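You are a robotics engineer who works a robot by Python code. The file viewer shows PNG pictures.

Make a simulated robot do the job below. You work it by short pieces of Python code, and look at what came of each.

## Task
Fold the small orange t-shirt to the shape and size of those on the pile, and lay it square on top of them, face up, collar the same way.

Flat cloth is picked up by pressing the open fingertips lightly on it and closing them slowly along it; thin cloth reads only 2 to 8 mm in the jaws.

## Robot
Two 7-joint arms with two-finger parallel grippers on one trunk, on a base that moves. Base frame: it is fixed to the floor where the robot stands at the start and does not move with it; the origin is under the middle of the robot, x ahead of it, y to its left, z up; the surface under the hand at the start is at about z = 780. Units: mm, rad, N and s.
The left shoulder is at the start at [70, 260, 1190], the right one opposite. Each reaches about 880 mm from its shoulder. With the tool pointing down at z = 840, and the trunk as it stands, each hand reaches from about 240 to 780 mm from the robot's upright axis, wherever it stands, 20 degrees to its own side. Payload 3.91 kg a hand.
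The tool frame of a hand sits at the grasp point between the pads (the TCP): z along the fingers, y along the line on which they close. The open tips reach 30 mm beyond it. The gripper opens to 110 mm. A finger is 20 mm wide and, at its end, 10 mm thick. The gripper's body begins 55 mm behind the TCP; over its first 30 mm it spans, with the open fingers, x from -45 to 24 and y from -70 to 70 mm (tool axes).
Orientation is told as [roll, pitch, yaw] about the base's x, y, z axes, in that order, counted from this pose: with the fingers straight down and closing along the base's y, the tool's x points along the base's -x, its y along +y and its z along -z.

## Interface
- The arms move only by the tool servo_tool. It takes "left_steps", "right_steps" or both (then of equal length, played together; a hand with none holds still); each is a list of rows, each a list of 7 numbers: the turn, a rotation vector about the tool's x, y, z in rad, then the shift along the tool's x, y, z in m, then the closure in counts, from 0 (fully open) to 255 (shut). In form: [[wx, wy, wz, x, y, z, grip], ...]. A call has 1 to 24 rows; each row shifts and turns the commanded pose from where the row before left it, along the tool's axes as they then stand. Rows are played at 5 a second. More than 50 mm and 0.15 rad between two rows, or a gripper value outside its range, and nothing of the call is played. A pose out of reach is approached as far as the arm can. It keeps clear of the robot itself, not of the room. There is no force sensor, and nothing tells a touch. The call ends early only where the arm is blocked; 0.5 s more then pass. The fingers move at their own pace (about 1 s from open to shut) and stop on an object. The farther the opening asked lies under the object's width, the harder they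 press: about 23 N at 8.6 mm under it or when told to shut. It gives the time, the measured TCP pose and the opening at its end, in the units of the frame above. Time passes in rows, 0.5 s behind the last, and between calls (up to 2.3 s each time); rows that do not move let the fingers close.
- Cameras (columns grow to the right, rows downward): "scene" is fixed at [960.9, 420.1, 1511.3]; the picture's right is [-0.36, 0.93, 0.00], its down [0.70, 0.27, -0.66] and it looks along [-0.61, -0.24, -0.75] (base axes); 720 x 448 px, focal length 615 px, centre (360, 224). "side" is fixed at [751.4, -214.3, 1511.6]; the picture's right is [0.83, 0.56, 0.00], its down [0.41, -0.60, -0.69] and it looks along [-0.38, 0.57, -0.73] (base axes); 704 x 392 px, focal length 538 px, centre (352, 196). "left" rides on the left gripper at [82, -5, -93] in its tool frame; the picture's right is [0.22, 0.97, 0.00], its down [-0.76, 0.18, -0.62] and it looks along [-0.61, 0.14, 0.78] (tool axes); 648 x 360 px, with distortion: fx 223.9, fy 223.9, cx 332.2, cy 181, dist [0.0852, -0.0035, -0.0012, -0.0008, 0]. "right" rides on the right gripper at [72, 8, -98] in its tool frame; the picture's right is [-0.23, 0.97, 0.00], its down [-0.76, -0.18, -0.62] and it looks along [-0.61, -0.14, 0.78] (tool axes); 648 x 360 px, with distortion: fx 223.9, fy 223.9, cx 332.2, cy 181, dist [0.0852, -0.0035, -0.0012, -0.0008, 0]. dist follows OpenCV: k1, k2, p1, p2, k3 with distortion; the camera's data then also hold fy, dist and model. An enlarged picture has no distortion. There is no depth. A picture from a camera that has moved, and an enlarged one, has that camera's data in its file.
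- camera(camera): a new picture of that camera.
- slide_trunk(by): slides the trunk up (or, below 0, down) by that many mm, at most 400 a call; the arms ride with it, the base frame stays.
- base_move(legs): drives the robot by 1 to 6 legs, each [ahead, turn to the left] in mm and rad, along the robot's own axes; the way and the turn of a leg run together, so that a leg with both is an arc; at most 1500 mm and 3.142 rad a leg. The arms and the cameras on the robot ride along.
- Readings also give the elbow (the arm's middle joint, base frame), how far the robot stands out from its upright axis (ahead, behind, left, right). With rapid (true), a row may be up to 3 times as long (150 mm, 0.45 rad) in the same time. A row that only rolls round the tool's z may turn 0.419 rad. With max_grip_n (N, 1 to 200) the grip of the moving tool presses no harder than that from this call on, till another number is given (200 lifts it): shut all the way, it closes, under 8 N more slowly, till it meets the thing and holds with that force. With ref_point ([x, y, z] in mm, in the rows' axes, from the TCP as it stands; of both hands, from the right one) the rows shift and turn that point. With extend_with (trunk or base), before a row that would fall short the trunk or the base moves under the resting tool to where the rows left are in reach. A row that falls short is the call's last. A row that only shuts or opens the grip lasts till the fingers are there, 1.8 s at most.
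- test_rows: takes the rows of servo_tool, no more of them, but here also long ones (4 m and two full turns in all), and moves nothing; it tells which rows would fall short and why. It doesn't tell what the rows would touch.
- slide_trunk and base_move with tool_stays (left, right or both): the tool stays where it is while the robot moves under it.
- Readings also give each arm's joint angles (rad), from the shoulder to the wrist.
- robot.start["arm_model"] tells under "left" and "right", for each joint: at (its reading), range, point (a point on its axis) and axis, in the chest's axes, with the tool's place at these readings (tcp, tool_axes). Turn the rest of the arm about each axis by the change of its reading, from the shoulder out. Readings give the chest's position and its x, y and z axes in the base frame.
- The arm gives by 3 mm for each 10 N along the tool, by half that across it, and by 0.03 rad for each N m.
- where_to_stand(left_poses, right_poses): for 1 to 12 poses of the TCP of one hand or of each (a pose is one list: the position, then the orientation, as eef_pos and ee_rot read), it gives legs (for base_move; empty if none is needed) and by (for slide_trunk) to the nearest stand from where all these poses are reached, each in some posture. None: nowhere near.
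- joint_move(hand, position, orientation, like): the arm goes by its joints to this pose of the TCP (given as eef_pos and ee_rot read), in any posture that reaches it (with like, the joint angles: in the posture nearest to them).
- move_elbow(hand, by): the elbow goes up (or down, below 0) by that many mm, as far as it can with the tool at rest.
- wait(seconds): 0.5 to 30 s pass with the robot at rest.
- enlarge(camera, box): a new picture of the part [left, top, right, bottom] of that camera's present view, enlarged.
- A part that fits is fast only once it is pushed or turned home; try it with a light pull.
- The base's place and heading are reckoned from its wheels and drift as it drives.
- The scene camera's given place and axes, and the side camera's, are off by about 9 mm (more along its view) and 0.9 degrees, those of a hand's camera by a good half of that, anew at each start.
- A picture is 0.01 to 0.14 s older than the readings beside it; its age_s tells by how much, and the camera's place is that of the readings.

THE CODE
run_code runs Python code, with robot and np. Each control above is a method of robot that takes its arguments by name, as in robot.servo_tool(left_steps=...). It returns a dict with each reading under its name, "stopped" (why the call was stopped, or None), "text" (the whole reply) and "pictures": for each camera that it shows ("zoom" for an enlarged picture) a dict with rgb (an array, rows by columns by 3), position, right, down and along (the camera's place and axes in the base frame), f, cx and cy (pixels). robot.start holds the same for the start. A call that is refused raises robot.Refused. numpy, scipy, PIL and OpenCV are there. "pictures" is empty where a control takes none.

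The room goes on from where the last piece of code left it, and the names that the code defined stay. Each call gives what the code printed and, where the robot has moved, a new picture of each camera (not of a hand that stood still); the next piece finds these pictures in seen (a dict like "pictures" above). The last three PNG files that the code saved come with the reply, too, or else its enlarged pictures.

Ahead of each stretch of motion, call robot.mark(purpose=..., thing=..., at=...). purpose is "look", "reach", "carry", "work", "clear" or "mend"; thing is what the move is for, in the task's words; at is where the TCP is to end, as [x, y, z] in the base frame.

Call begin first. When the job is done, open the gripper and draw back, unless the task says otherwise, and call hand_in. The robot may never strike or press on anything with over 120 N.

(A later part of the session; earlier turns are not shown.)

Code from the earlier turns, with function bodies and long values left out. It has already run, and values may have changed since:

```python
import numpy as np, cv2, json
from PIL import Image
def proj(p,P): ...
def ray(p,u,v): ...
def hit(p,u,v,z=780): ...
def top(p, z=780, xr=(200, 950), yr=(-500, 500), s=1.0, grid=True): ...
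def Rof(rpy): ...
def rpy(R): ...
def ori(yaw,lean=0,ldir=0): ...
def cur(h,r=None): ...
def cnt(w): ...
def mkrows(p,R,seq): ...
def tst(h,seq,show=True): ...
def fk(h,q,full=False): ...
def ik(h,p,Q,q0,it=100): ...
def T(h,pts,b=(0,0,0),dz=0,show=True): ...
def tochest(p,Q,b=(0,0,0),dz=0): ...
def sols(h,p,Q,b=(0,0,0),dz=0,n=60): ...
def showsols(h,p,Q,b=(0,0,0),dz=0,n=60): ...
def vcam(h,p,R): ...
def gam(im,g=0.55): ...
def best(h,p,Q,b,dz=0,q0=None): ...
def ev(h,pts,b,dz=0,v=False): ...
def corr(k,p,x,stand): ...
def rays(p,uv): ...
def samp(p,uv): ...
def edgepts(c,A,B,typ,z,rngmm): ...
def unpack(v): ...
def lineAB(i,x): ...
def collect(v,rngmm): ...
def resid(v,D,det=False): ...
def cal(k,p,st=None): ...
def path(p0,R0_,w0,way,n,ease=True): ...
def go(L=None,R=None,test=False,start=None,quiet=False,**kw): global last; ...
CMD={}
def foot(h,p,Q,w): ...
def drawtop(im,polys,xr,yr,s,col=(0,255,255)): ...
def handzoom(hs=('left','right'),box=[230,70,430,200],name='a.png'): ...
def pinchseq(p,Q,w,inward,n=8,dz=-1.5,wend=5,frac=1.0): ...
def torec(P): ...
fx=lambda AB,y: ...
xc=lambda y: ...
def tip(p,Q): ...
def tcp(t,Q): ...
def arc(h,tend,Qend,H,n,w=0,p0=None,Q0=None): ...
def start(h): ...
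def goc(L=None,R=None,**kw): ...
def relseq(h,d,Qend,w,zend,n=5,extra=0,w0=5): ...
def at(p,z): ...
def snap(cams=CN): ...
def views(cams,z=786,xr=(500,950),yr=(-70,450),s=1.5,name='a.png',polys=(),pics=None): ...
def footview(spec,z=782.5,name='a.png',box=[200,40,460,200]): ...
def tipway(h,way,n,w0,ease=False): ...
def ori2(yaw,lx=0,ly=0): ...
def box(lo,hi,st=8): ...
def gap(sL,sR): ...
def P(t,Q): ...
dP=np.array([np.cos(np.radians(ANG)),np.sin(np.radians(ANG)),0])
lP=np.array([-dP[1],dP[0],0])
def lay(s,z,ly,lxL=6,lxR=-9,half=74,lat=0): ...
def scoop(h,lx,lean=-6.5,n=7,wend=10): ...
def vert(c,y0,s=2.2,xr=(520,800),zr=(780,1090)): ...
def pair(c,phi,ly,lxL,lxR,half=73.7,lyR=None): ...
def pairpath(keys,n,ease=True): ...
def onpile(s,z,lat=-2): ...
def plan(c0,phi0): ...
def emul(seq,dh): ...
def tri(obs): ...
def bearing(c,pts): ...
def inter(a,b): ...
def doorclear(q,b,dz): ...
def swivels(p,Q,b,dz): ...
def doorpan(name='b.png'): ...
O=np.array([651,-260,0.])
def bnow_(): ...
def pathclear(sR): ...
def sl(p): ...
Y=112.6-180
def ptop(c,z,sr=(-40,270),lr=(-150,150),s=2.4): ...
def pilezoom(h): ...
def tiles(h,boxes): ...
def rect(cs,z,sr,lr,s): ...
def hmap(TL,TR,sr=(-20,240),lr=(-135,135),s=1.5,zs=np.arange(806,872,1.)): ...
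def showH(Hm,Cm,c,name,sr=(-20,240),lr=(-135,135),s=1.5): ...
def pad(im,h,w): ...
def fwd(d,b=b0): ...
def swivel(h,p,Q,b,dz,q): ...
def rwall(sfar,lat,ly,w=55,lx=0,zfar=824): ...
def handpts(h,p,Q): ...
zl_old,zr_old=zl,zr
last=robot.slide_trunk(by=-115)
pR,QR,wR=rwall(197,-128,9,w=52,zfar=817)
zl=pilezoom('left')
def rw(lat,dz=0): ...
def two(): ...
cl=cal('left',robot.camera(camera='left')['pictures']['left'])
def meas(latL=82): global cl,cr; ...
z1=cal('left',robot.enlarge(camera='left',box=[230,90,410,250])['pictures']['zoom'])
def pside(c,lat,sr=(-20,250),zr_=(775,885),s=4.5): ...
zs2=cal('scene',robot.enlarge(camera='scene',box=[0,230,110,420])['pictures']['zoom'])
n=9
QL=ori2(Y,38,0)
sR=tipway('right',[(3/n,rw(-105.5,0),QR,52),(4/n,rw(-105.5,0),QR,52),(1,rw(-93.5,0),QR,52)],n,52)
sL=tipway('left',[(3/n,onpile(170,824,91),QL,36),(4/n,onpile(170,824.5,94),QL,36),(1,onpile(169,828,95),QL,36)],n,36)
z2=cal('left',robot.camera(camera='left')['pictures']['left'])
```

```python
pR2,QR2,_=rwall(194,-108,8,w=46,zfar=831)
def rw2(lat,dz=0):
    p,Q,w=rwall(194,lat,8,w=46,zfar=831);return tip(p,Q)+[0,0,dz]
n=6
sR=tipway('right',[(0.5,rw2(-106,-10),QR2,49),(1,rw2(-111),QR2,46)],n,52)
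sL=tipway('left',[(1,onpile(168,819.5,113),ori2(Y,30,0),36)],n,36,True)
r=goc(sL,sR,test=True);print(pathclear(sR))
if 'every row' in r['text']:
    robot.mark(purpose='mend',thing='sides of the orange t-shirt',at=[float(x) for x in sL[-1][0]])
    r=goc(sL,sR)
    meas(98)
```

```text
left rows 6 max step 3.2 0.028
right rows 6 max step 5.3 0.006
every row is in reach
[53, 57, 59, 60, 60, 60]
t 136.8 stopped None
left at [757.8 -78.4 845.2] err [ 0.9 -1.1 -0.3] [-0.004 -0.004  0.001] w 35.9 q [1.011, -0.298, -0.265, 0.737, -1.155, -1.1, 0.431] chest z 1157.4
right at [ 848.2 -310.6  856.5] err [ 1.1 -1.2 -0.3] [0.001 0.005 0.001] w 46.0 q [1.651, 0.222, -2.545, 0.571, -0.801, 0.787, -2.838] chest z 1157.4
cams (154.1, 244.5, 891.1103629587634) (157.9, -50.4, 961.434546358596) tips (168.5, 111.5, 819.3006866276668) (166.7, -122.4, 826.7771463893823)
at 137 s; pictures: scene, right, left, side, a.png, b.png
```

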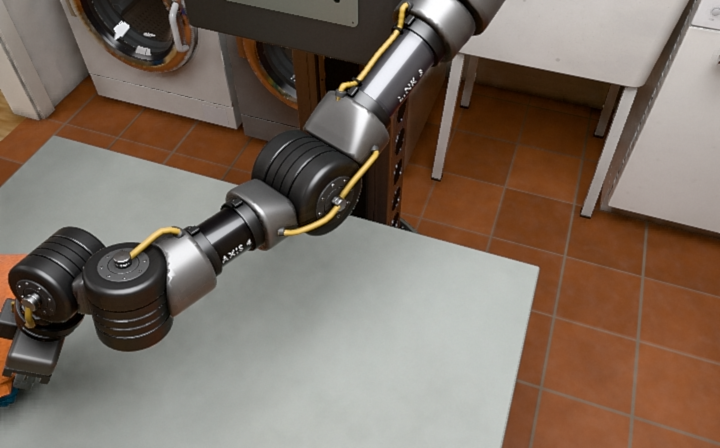

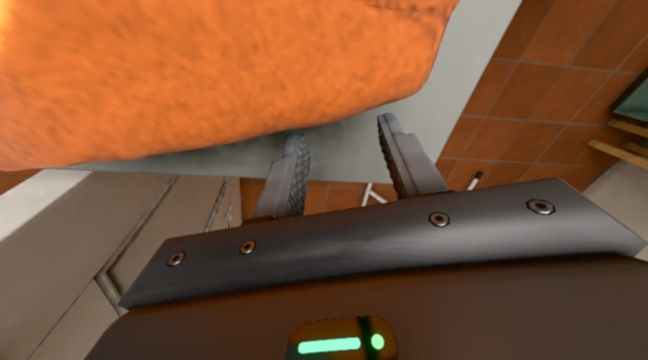

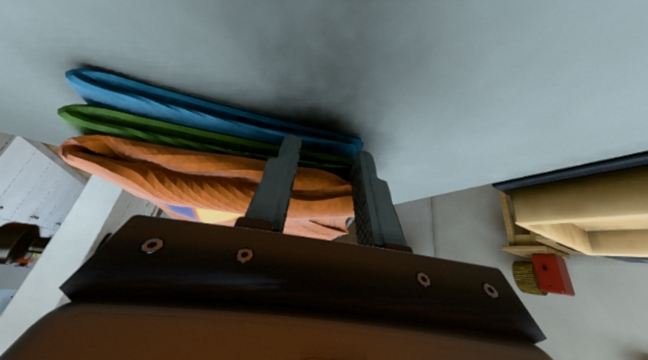

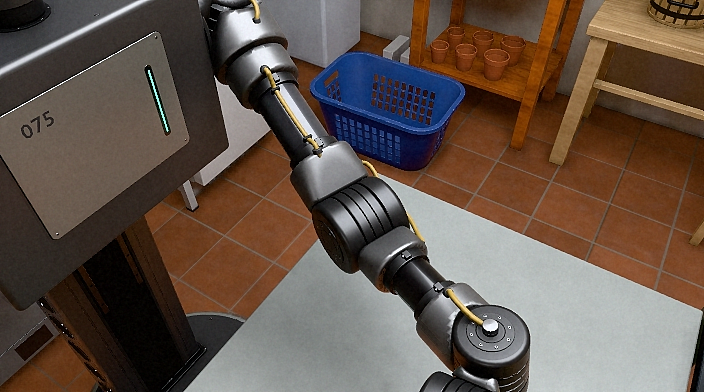

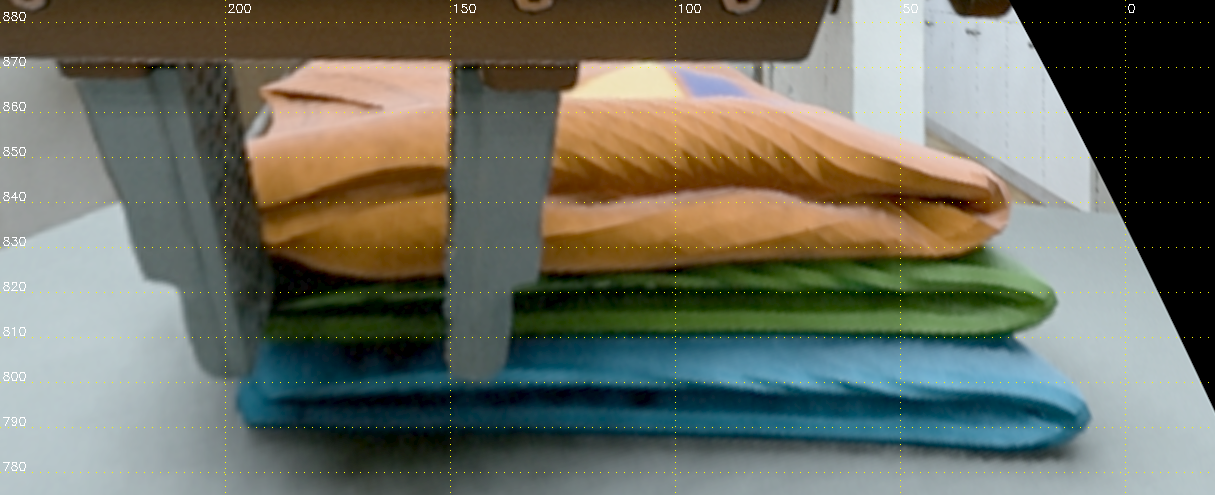

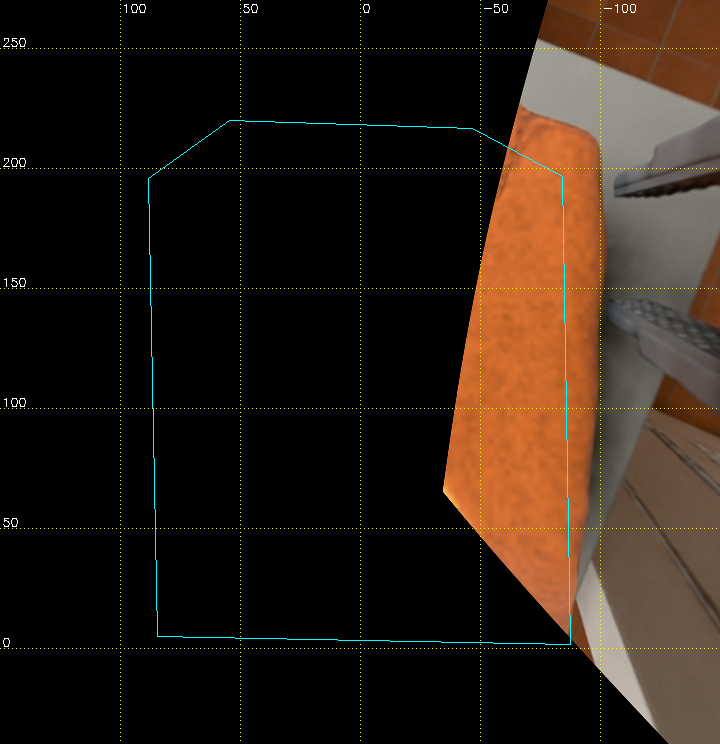

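```python
n=6
QL=ori2(Y,50,0)
sL=tipway('left',[(0.45,onpile(173,822,127),ori2(Y,39,0),26),(1,onpile(180,832,128),QL,14)],n,36,True)
r=goc(sL,None,test=True)
if 'every row' in r['text']:
    robot.mark(purpose='reach',thing='left shoulder of the orange t-shirt',at=[float(x) for x in sL[-1][0]])
    r=goc(sL,None);print(last['left_elbow'])
    meas(104)
```

```text
left rows 6 max step 7.8 0.071
every row is in reach
t 138.7 stopped None
left at [760.5 -52.2 851. ] err [ 1.3 -0.8 -0.3] [ 0.002  0.006 -0.   ] w 19.3 q [0.812, -0.199, -0.166, 1.042, -1.178, -0.866, 0.363] chest z 1157.4
[473.0, 217.0, 925.0]
cams (164.0, 274.9, 857.6203550369127) (157.8, -50.3, 961.4344828402566) tips (180.9, 126.9, 831.6327578980276) (166.5, -122.5, 826.8771463893825)
at 139 s; pictures: scene, left, side, a.png, b.png
```

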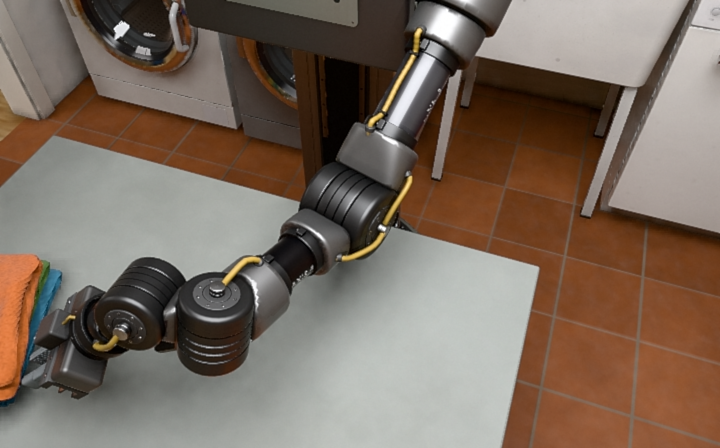

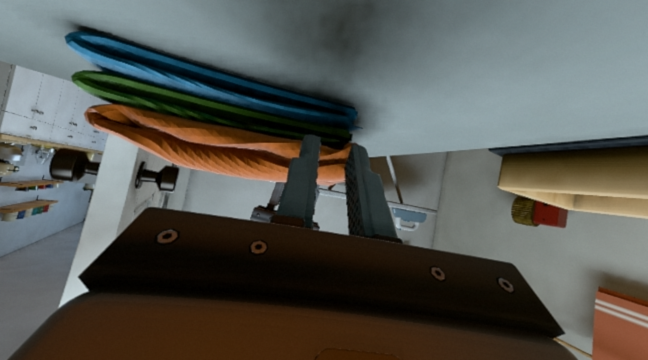

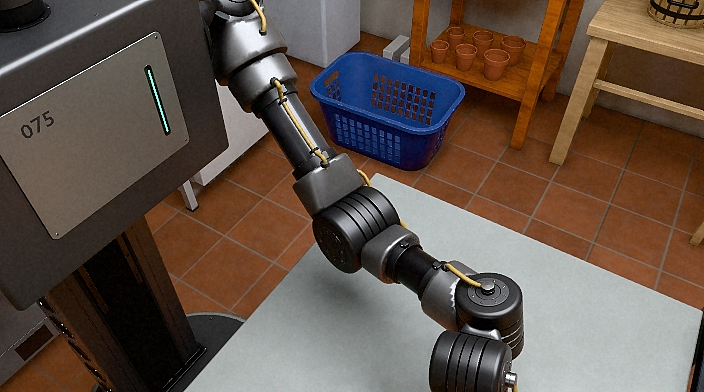

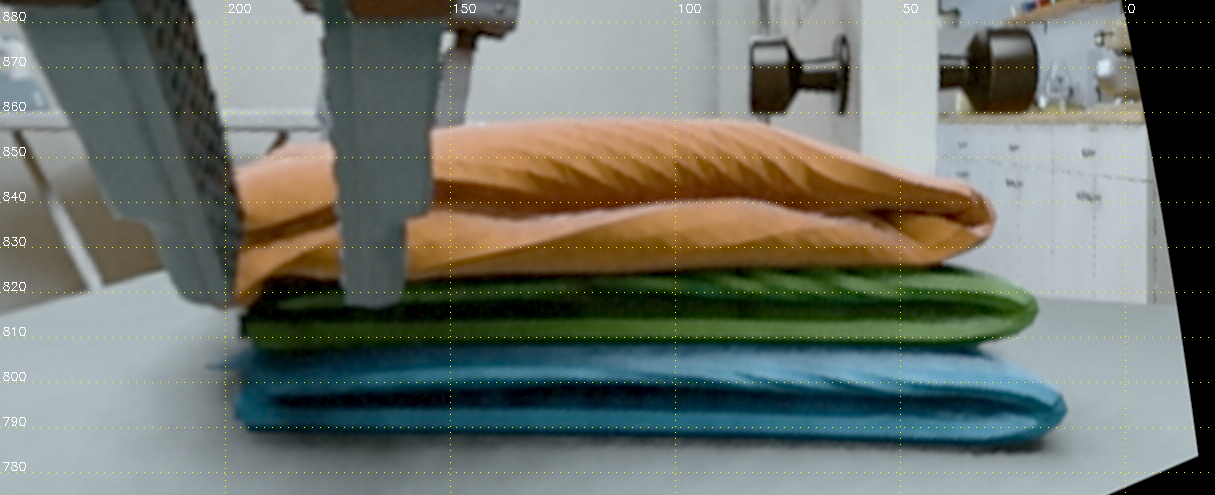

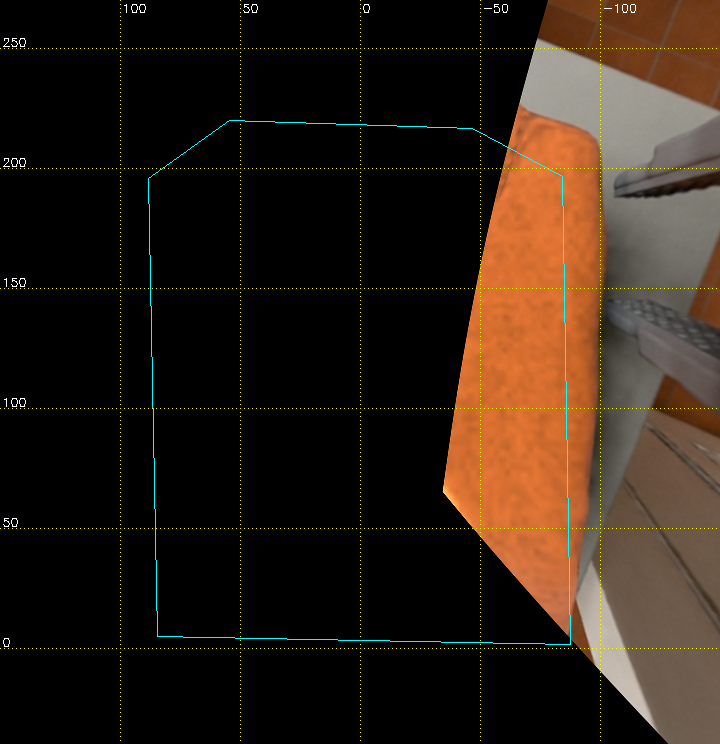

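```python
zs2=cal('scene',robot.enlarge(camera='scene',box=[0,240,110,420])['pictures']['zoom'])
Image.fromarray(gam(np.hstack([ptop(zs_,825,lr=(-105,160)),ptop(zs2,825,lr=(-105,160))]),0.8)).save('b.png')
z1=cal('left',robot.enlarge(camera='left',box=[250,100,400,210])['pictures']['zoom'])
Image.fromarray(pside(z1,104,sr=(100,240),s=7)).save('a.png')
print(sl(zs2['position']))
```

```text
(538.8, 516.9, 1505.8524824819258)
at 139 s; pictures: b.png, a.png
```

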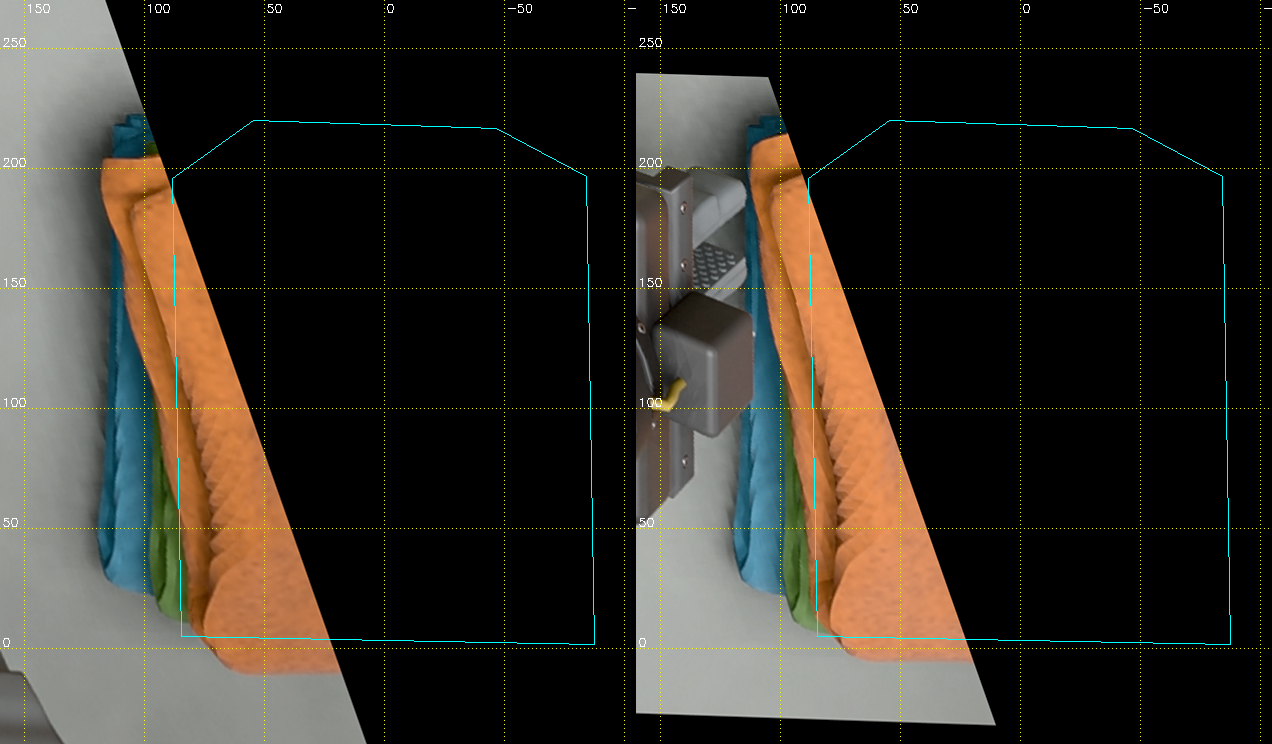

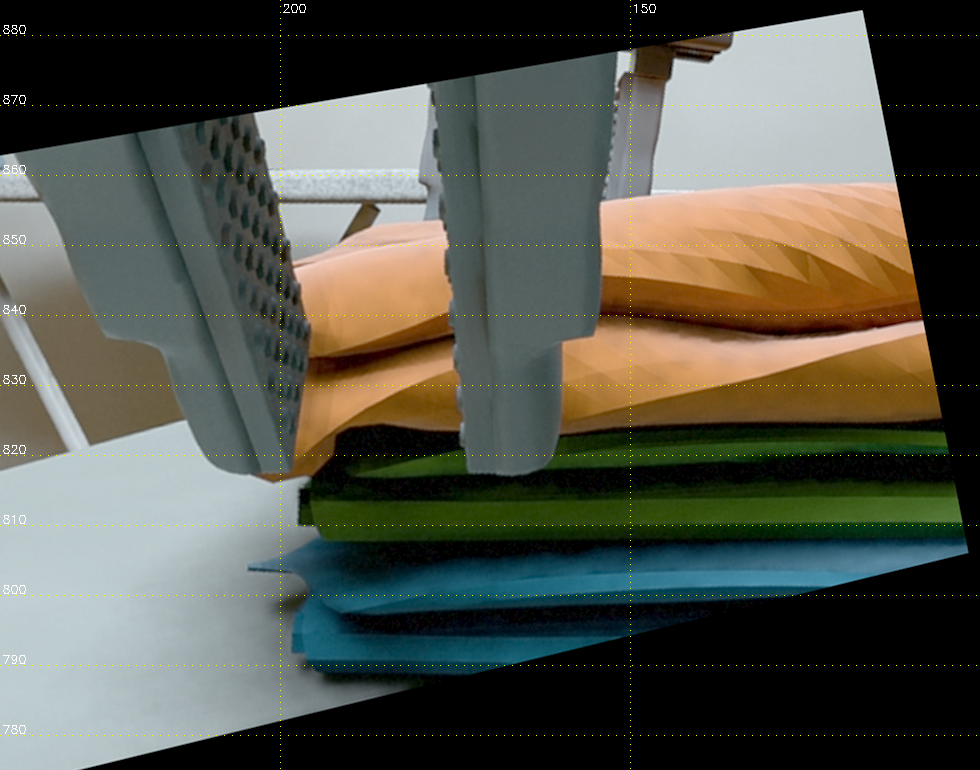

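```python
n=14
QL=ori2(Y,56,0)
sL=tipway('left',[(3/n,onpile(180,838,114),QL,18),(7/n,onpile(180,833.3,98),QL,18),(1,onpile(180,833,68),QL,18)],n,18)
sR=tipway('right',[(4/n,rw2(-99,0.5),QR2,46),(8/n,rw2(-94,1),QR2,46),(1,rw2(-94,1),QR2,46)],n,46)
r=goc(sL,sR,test=True);print(gap(sL,sR),pathclear(sR))
if 'every row' in r['text']:
    robot.mark(purpose='work',thing='tuck in the left side of the orange t-shirt',at=[float(x) for x in sL[-1][0]])
    r=goc(sL,sR);print(last['left_elbow'])
    meas(85)
    zs2=cal('scene',robot.enlarge(camera='scene',box=[0,240,110,420])['pictures']['zoom'])
    Image.fromarray(gam(ptop(zs2,835,lr=(-105,160)),0.8)).save('c.png')
```

```text
left rows 14 max step 4.8 0.035
right rows 14 max step 3.7 0.0
every row is in reach
[175. 168. 162. 157. 154. 151. 147. 144. 141. 138. 135. 131. 127. 123.] [59, 58, 57, 57, 56, 56, 55, 55, 55, 55, 55, 55, 55, 55]
t 141.9 stopped None
left at [ 781.9 -105.6  850.1] err [ 0.4 -0.5  0.3] [ 0.001 -0.002 -0.002] w 18.3 q [0.859, -0.262, -0.222, 0.843, -0.929, -0.695, 0.154] chest z 1157.4
right at [ 841.6 -295.3  858. ] err [ 1.  -1.6  0.2] [0.001 0.005 0.001] w 46.0 q [1.681, 0.239, -2.484, 0.672, -0.833, 0.702, -2.82] chest z 1157.4
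[478.0, 192.0, 943.0]
cams (162.9, 217.8, 842.8093240184983) (157.8, -33.3, 962.8342334159904) tips (180.2, 67.4, 833.3148639601599) (166.5, -105.7, 828.2771463893823)
at 142 s; pictures: scene, right, left, side, a.png, b.png, c.png
```

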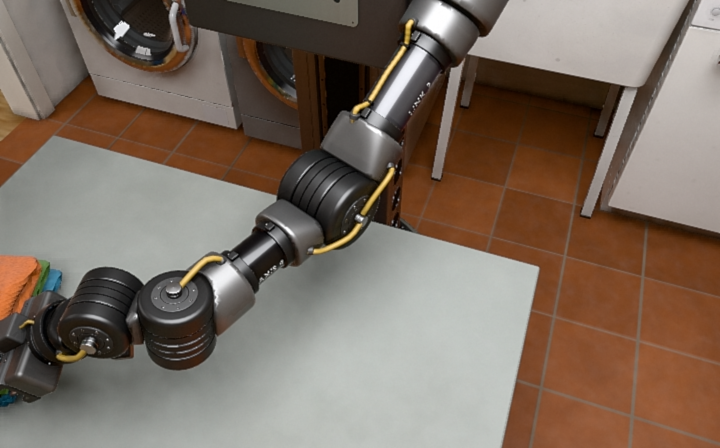

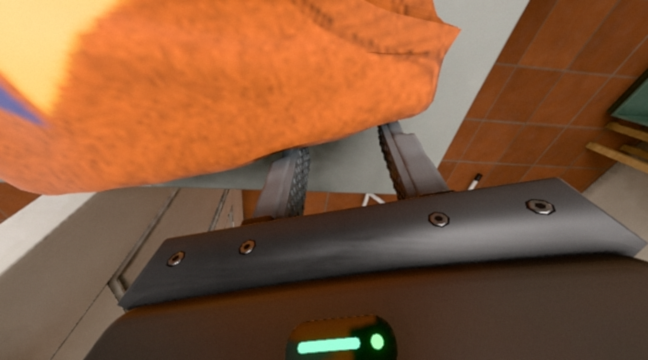

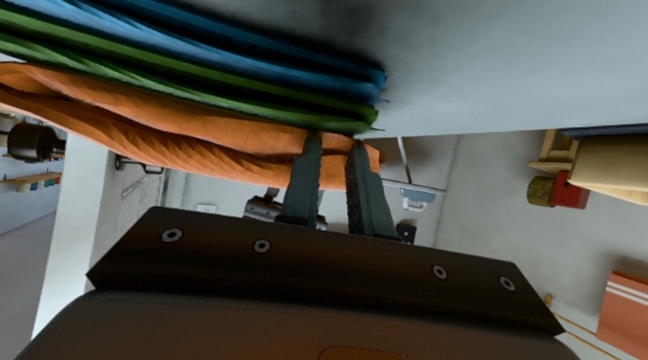

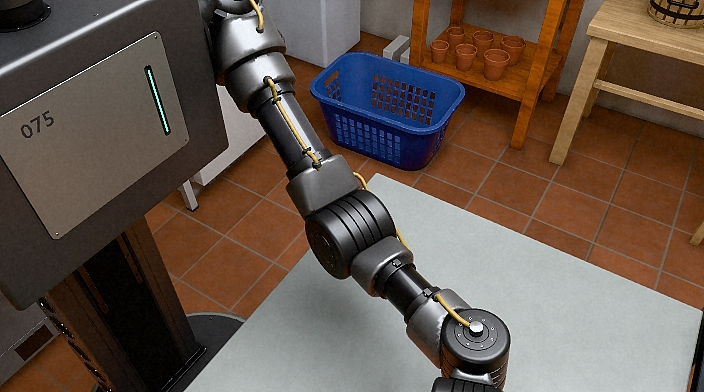

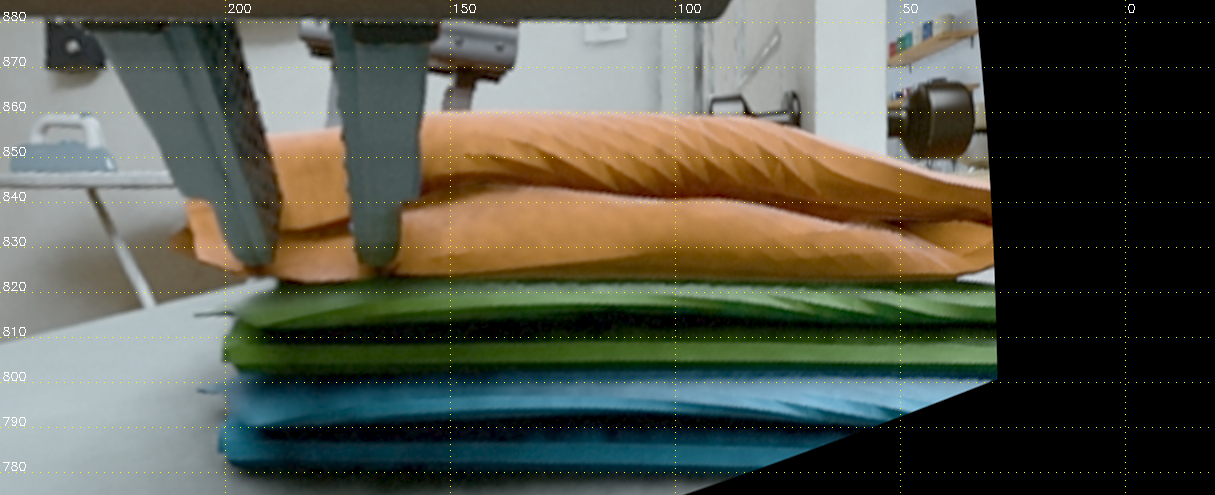

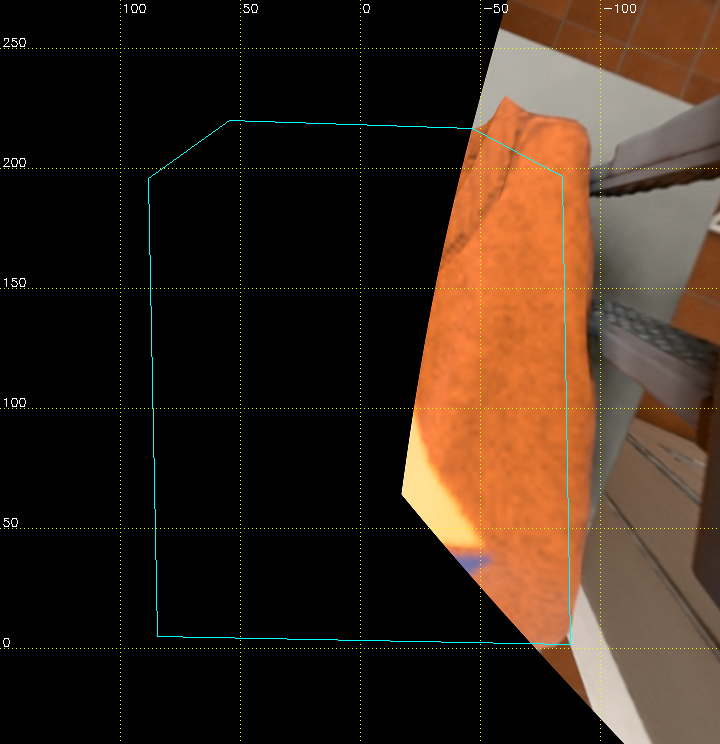

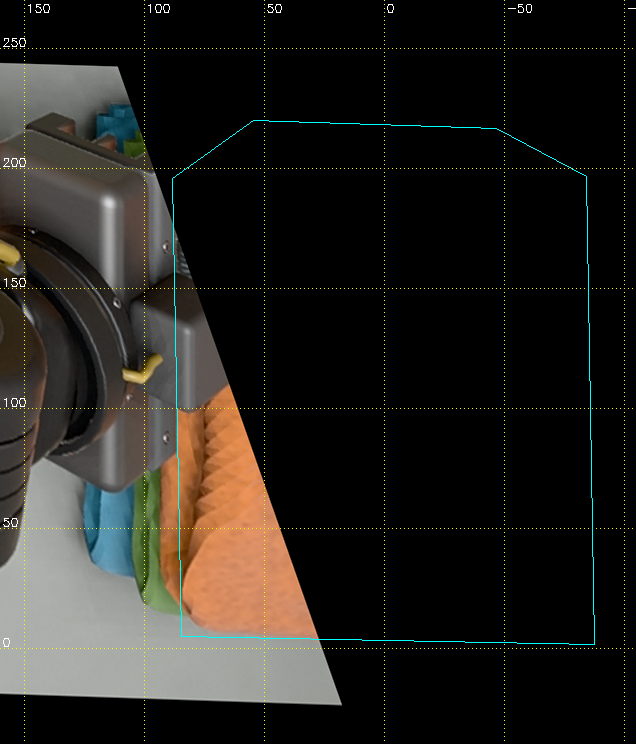

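```python
z1=cal('left',robot.enlarge(camera='left',box=[220,90,420,220])['pictures']['zoom'])
Image.fromarray(pside(z1,70,sr=(100,240),zr_=(795,885),s=8)).save('a.png')
Image.fromarray(gam(robot.enlarge(camera='right',box=[0,0,500,220])['pictures']['zoom']['rgb'],1.2)).save('b.png')
```

```text
Traceback (most recent call last):
  File "code105", line 2, in <module>
    Image.fromarray(pside(z1,70,sr=(100,240),zr_=(795,885),s=8)).save('a.png')
                    ~~~~~^^^^^^^^^^^^^^^^^^^^^^^^^^^^^^^^^^^^^^
  File "code99", line 6, in pside
    for a in range(780,zr_[1],10):r=int((zr_[1]-a)*s);im[r,::8]=(255,255,0);cv2.putText(im,str(a),(2,r-2),0,0.4,(255,255,255),1)
                                                      ~~^^^^^^^
IndexError: index 840 is out of bounds for axis 0 with size 720
at 142 s; pictures: 363_zoom.png
```

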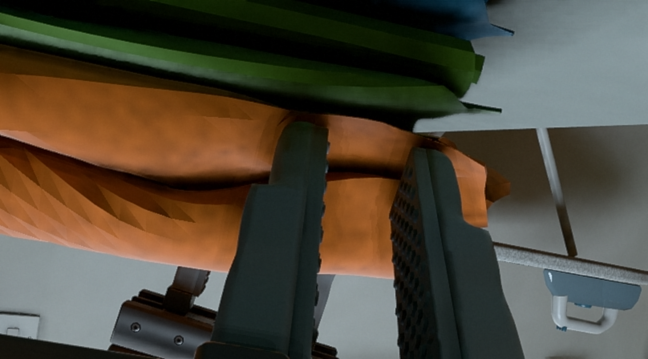

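```python
n=12
sL=tipway('left',[(3/n,onpile(180,833,58.5),QL,18),(4/n,onpile(180,833.5,58.5),QL,18),(7/n,onpile(180,841,78),QL,18),(1,onpile(176,868,132),ori2(Y,46,0),18)],n,18)
sR=tipway('right',[(7/n,rw2(-94,1),QR2,46),(1,rw2(-112,10),QR2,46)],n,46)
r=goc(sL,sR,test=True);print(gap(sL,sR),pathclear(sR))
if 'every row' in r['text']:
    robot.mark(purpose='work',thing='tuck in the left side of the orange t-shirt',at=[float(x) for x in sL[2][0]])
    r=goc(sL,sR);print(last['left_elbow'])
    meas(88)
    zs2=cal('scene',robot.enlarge(camera='scene',box=[0,240,110,420])['pictures']['zoom'])
    Image.fromarray(gam(ptop(zs2,825,lr=(-105,160)),0.8)).save('c.png')
```

```text
left rows 12 max step 14.5 0.035
right rows 12 max step 5.7 0.0
every row is in reach
[118. 115. 114. 114. 117. 123. 127. 132. 139. 149. 160. 172.] [55, 55, 55, 55, 55, 55, 55, 55, 56, 56, 57, 59]
t 144.9 stopped None
left at [755.6 -51.9 888.2] err [ 1.1 -1.3 -0.6] [ 0.005 -0.002  0.005] w 18.3 q [0.895, -0.204, -0.192, 1.072, -1.332, -0.937, 0.579] chest z 1157.5
right at [ 849.2 -311.3  866.2] err [ 1.7 -1.  -0.6] [0.001 0.005 0.001] w 46.0 q [1.667, 0.222, -2.555, 0.572, -0.806, 0.801, -2.836] chest z 1157.5
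[491.0, 214.0, 951.0]
cams (159.6, 276.3, 902.7741414547846) (158.7, -51.3, 971.0347503243049) tips (176.7, 130.4, 867.2775500243937) (167.3, -123.4, 836.4771463893824)
at 145 s; pictures: scene, right, left, side, a.png, b.png, c.png
```

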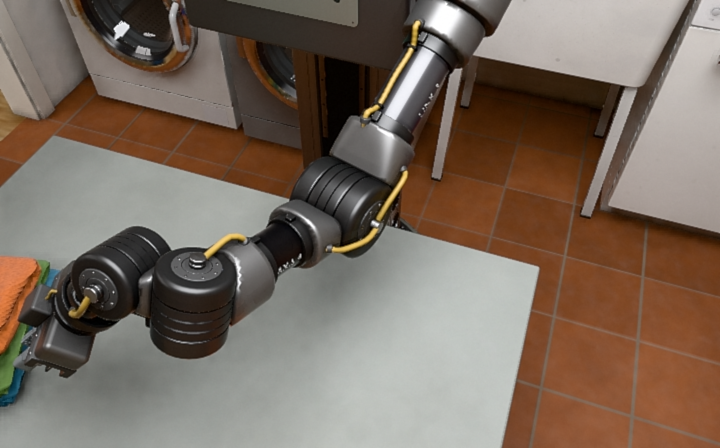

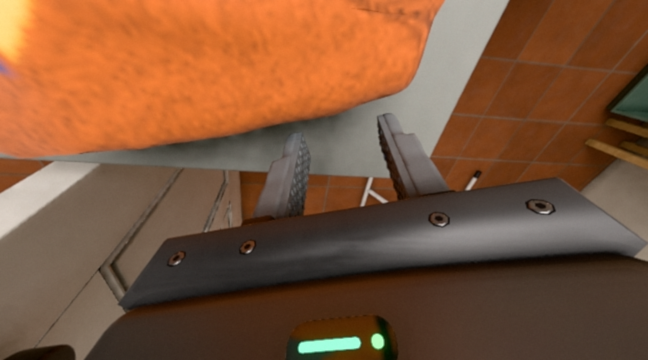

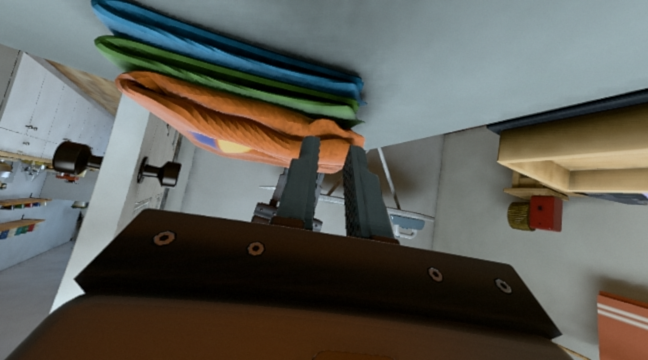

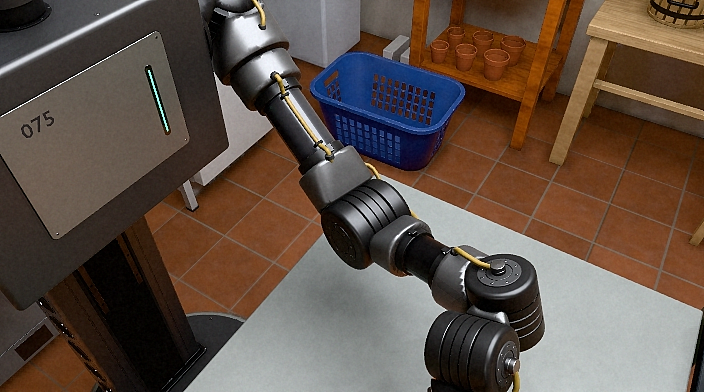

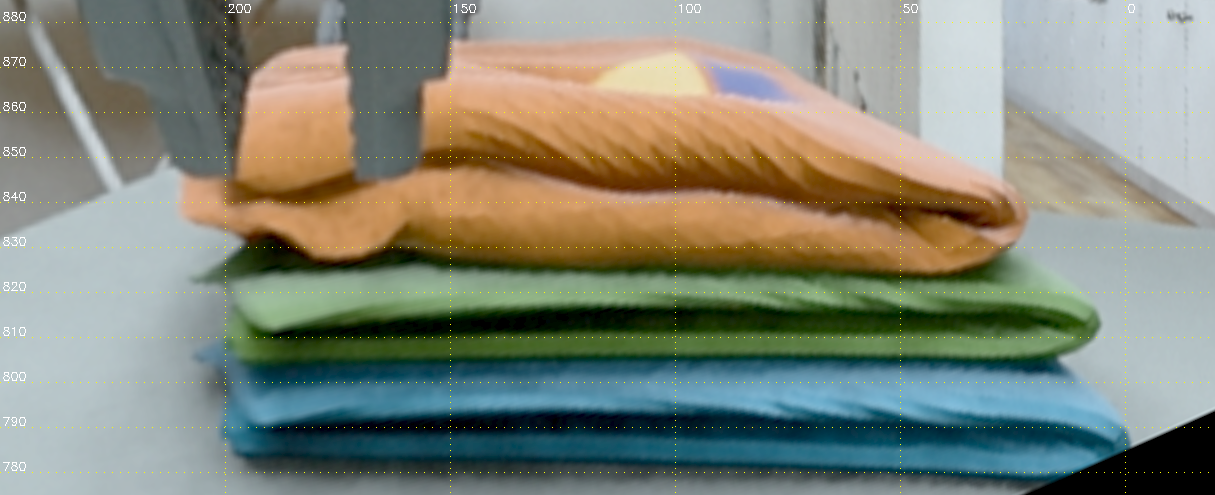

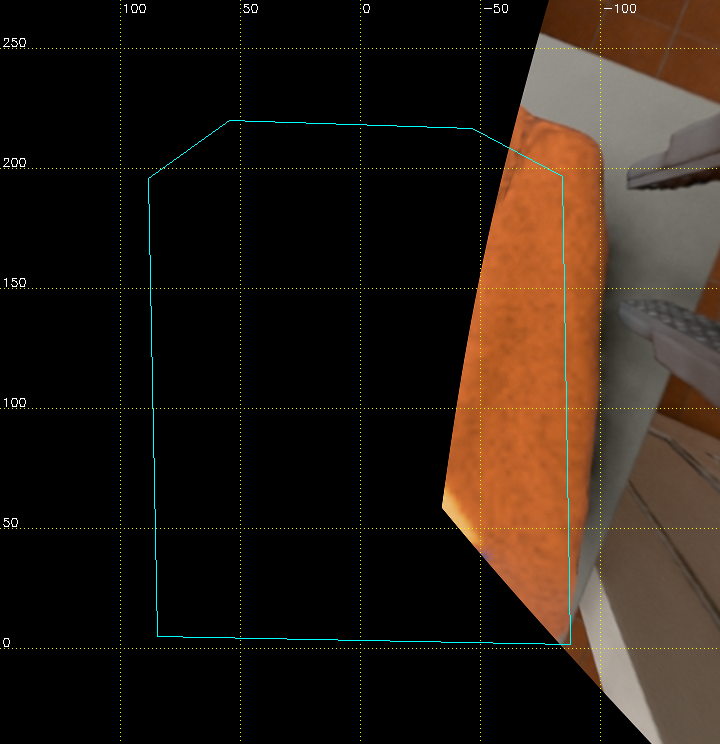

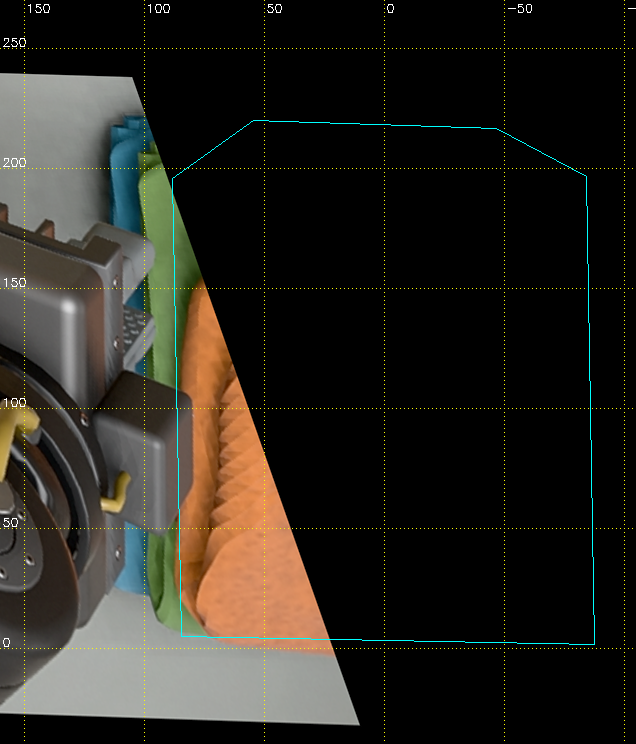

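```python
zlow=cal('left',robot.enlarge(camera='left',box=[230,90,400,200])['pictures']['zoom'])
n=8
sL=tipway('left',[(1,onpile(105,1000,225),ori2(Y,15,0),110)],n,18,True)
r=goc(sL,None,test=True)
if 'every row' in r['text']:
    robot.mark(purpose='clear',thing='orange t-shirt',at=[float(x) for x in sL[-1][0]])
    r=goc(sL,None);print(last['left_elbow'])
    zl=pilezoom('left');print(sl(zl['position']))
    Image.fromarray(zl['rgb']).resize((1296,720),Image.LANCZOS).save('a.png')
    zs2=cal('scene',robot.enlarge(camera='scene',box=[0,240,110,420])['pictures']['zoom'])
    Image.fromarray(np.hstack([ptop(zl,840),ptop(zs2,825)])).save('b.png')
```

```text
left rows 8 max step 27.2 0.083
every row is in reach
t 147.0 stopped None
left at [ 659.6   -5.5 1028.6] err [ 1.1 -0.7 -0.4] [-0.002 -0.001  0.003] w 109.6 q [1.798, 0.03, -1.466, 1.4, -1.457, 0.147, 1.81] chest z 1157.1
[552.0, 277.0, 1246.0]
(92.3, 335.9, 1103.6044553454792)
at 147 s; pictures: scene, left, side, a.png, b.png
```

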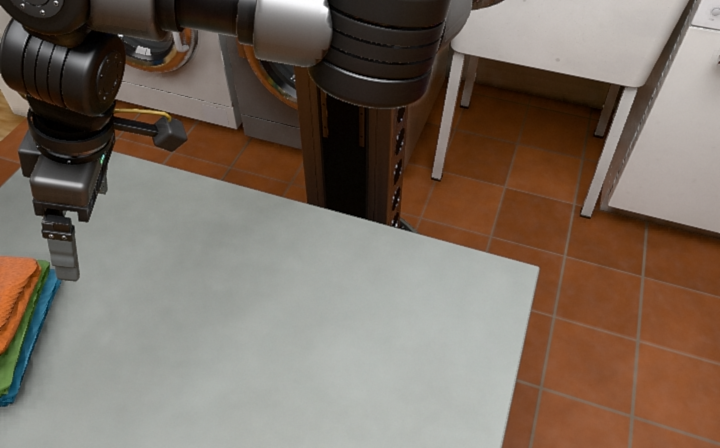

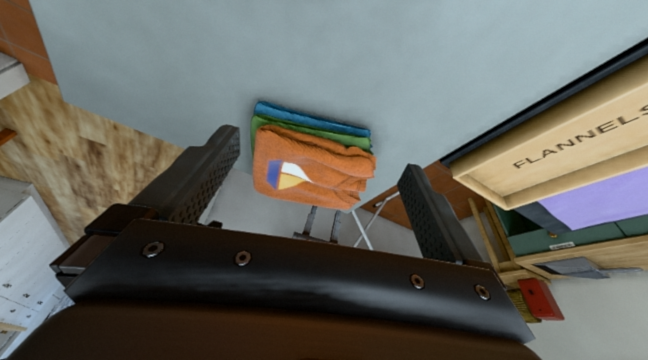

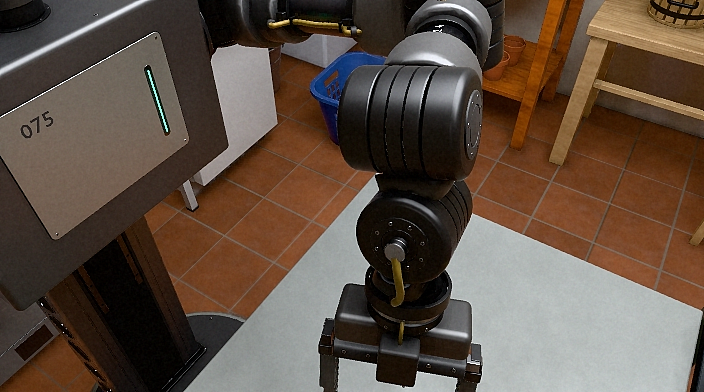

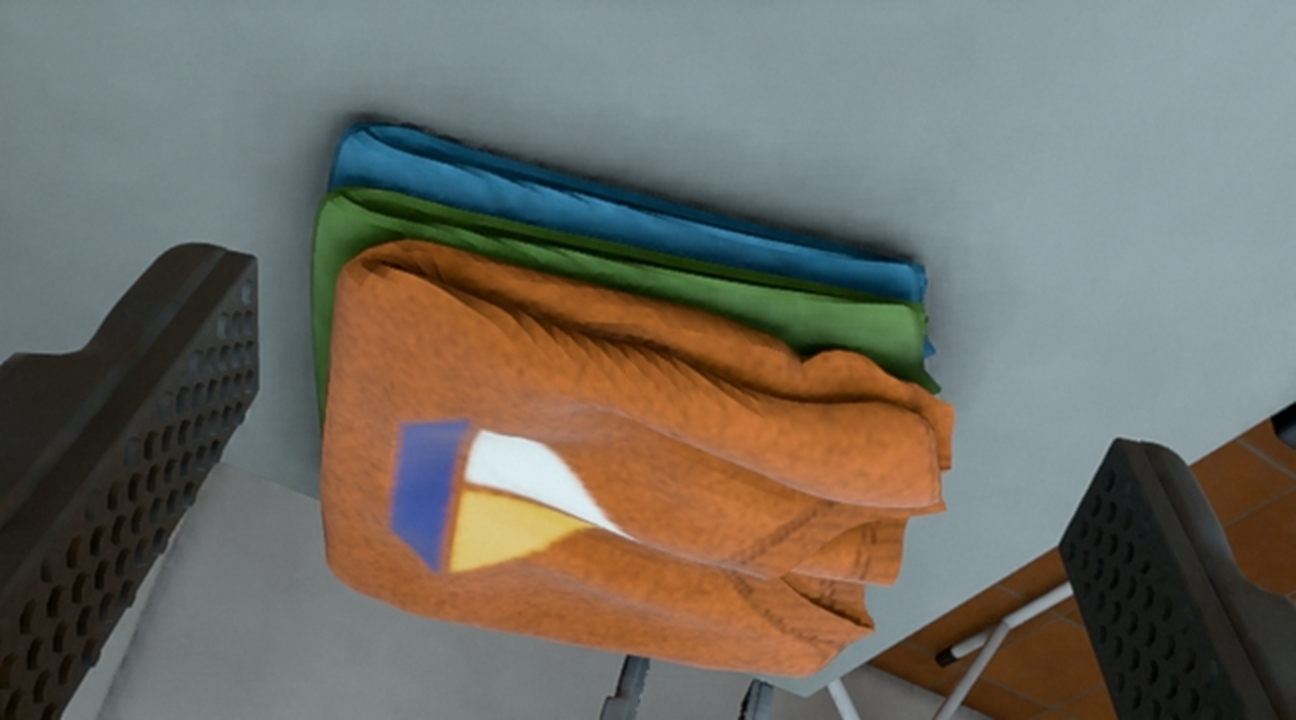

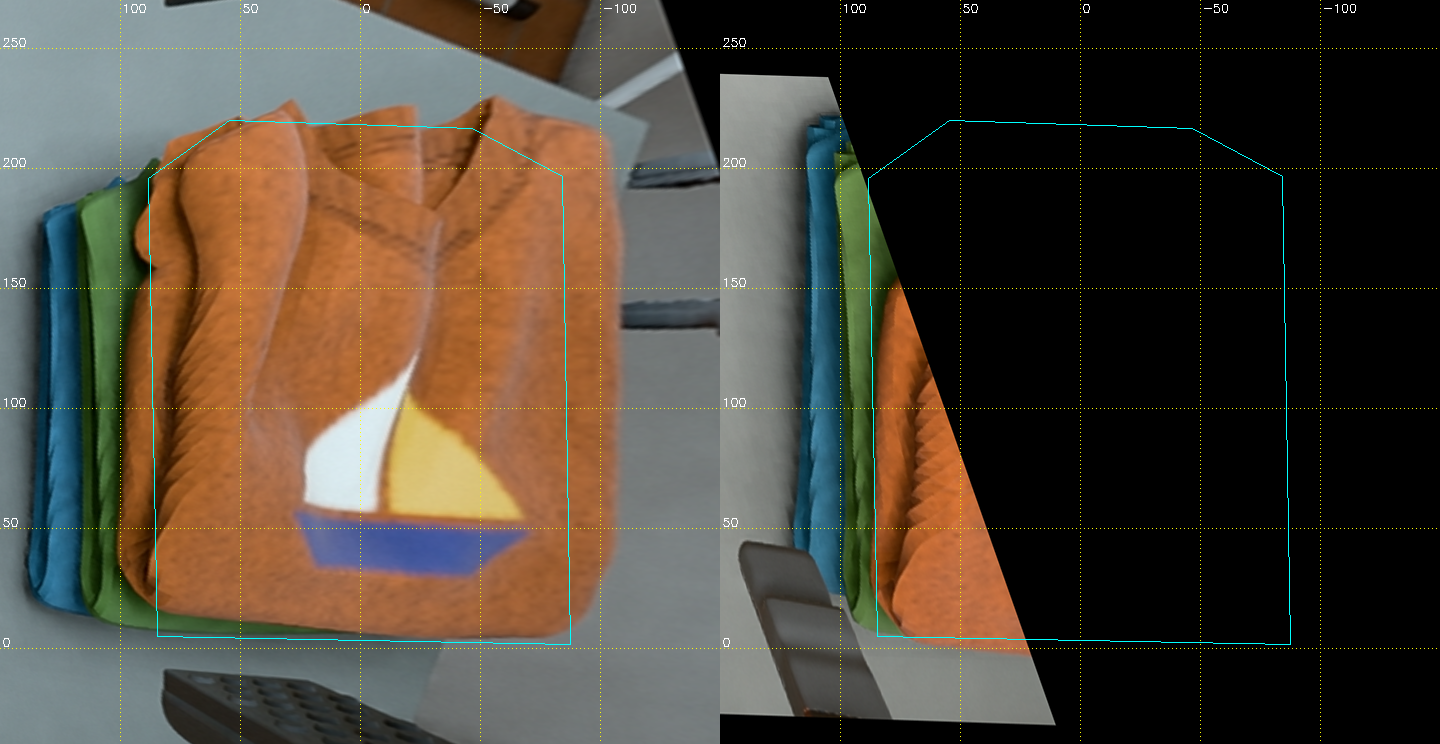

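```python
n=8
sR=tipway('right',[(2/n,rw2(-104,3.5),QR2,46),(1,rw2(-84.5,3.5),QR2,46)],n,46)
r=goc(None,sR,test=True);print(pathclear(sR))
robot.mark(purpose='work',thing='centre the orange t-shirt on the pile',at=[float(x) for x in sR[-1][0]])
r=goc(None,sR)
zl=pilezoom('left');zs2=cal('scene',robot.enlarge(camera='scene',box=[0,240,110,420])['pictures']['zoom'])
Image.fromarray(np.hstack([ptop(zl,840),ptop(zs2,825)])).save('b.png');print(sl(tip(*cur('right'))))
```

```text
right rows 8 max step 5.9 0.0
every row is in reach
[58, 57, 56, 56, 55, 54, 54, 53]
t 148.9 stopped None
right at [ 838.5 -286.3  860.3] err [ 1.5 -1.3 -0. ] [0.    0.004 0.001] w 45.8 q [1.698, 0.246, -2.461, 0.723, -0.843, 0.665, -2.803] chest z 1157.1
(167.1, -96.3, 830.5770720819944)
at 149 s; pictures: scene, right, side, b.png
```

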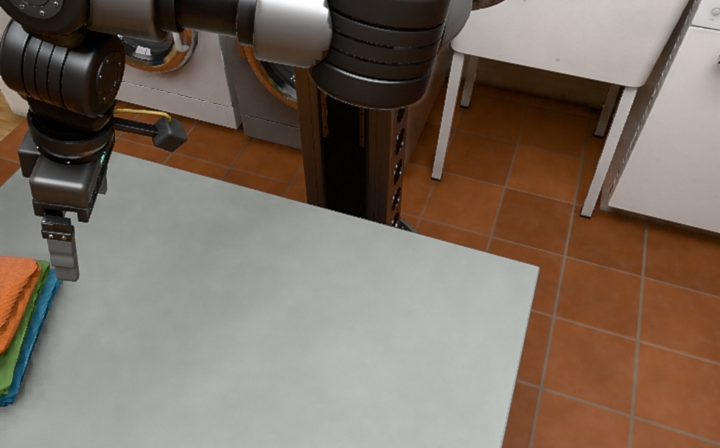

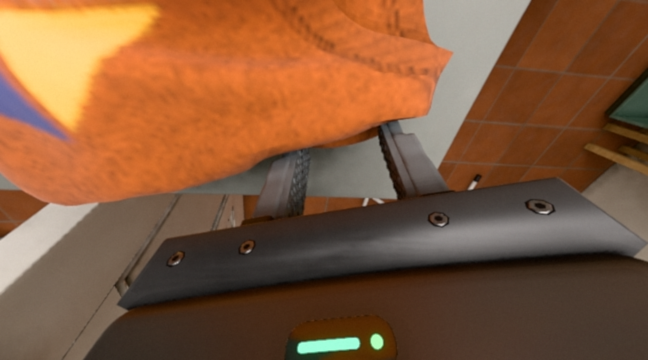

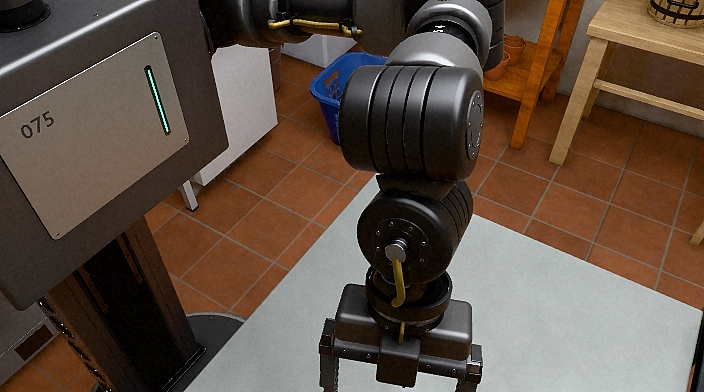

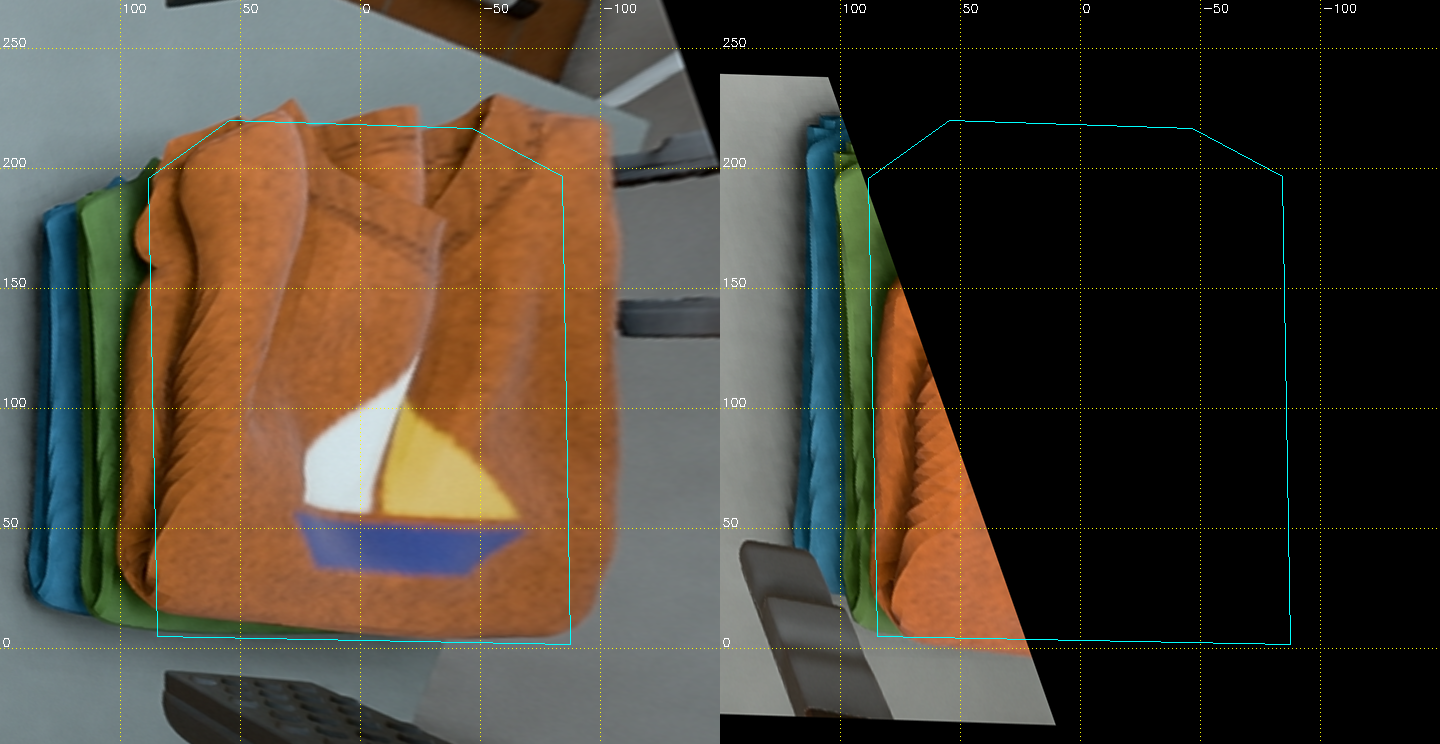

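```python
n=12
Qv=ori2(Y,0,0)
sR=tipway('right',[(2/n,rw2(-101,7),QR2,46),(4/n,rw2(-105,45),QR2,46),(1,onpile(140,1005,35),Qv,46)],n,46)
r=goc(None,sR,test=True);print(pathclear(sR),gap([(*CMD['left'],110)]*n,sR))
pc=pathclear(sR)
if 'every row' in r['text'] and None not in pc and min(pc)>35:
    robot.mark(purpose='reach',thing='hump on the orange t-shirt',at=[float(x) for x in sR[-1][0]])
    r=goc(None,sR);print(last['right_elbow'])
    zl=pilezoom('left');zr=pilezoom('right');print(sl(zr['position']))
    Image.fromarray(np.hstack([ptop(zl,840),ptop(zr,840)])).save('b.png')
```

```text
right rows 12 max step 37.1 0.017
every row is in reach
[55, 56, 55, 56, 63, 68, 73, 78, 83, 88, 96, 106] [215. 220. 222. 223. 221. 209. 193. 174. 151. 127. 101.  72.]
t 152.1 stopped None
right at [ 767.9 -175.5 1034.2] err [ 1.1 -1.6 -0.8] [-0.002 -0.003  0.001] w 46.0 q [2.066, 0.141, -2.328, 1.058, -1.218, 0.747, -2.677] chest z 1157.7
[526.0, -255.0, 1319.0]
(150.1, 106.2, 1138.538232461978)
at 152 s; pictures: scene, right, side, b.png
```

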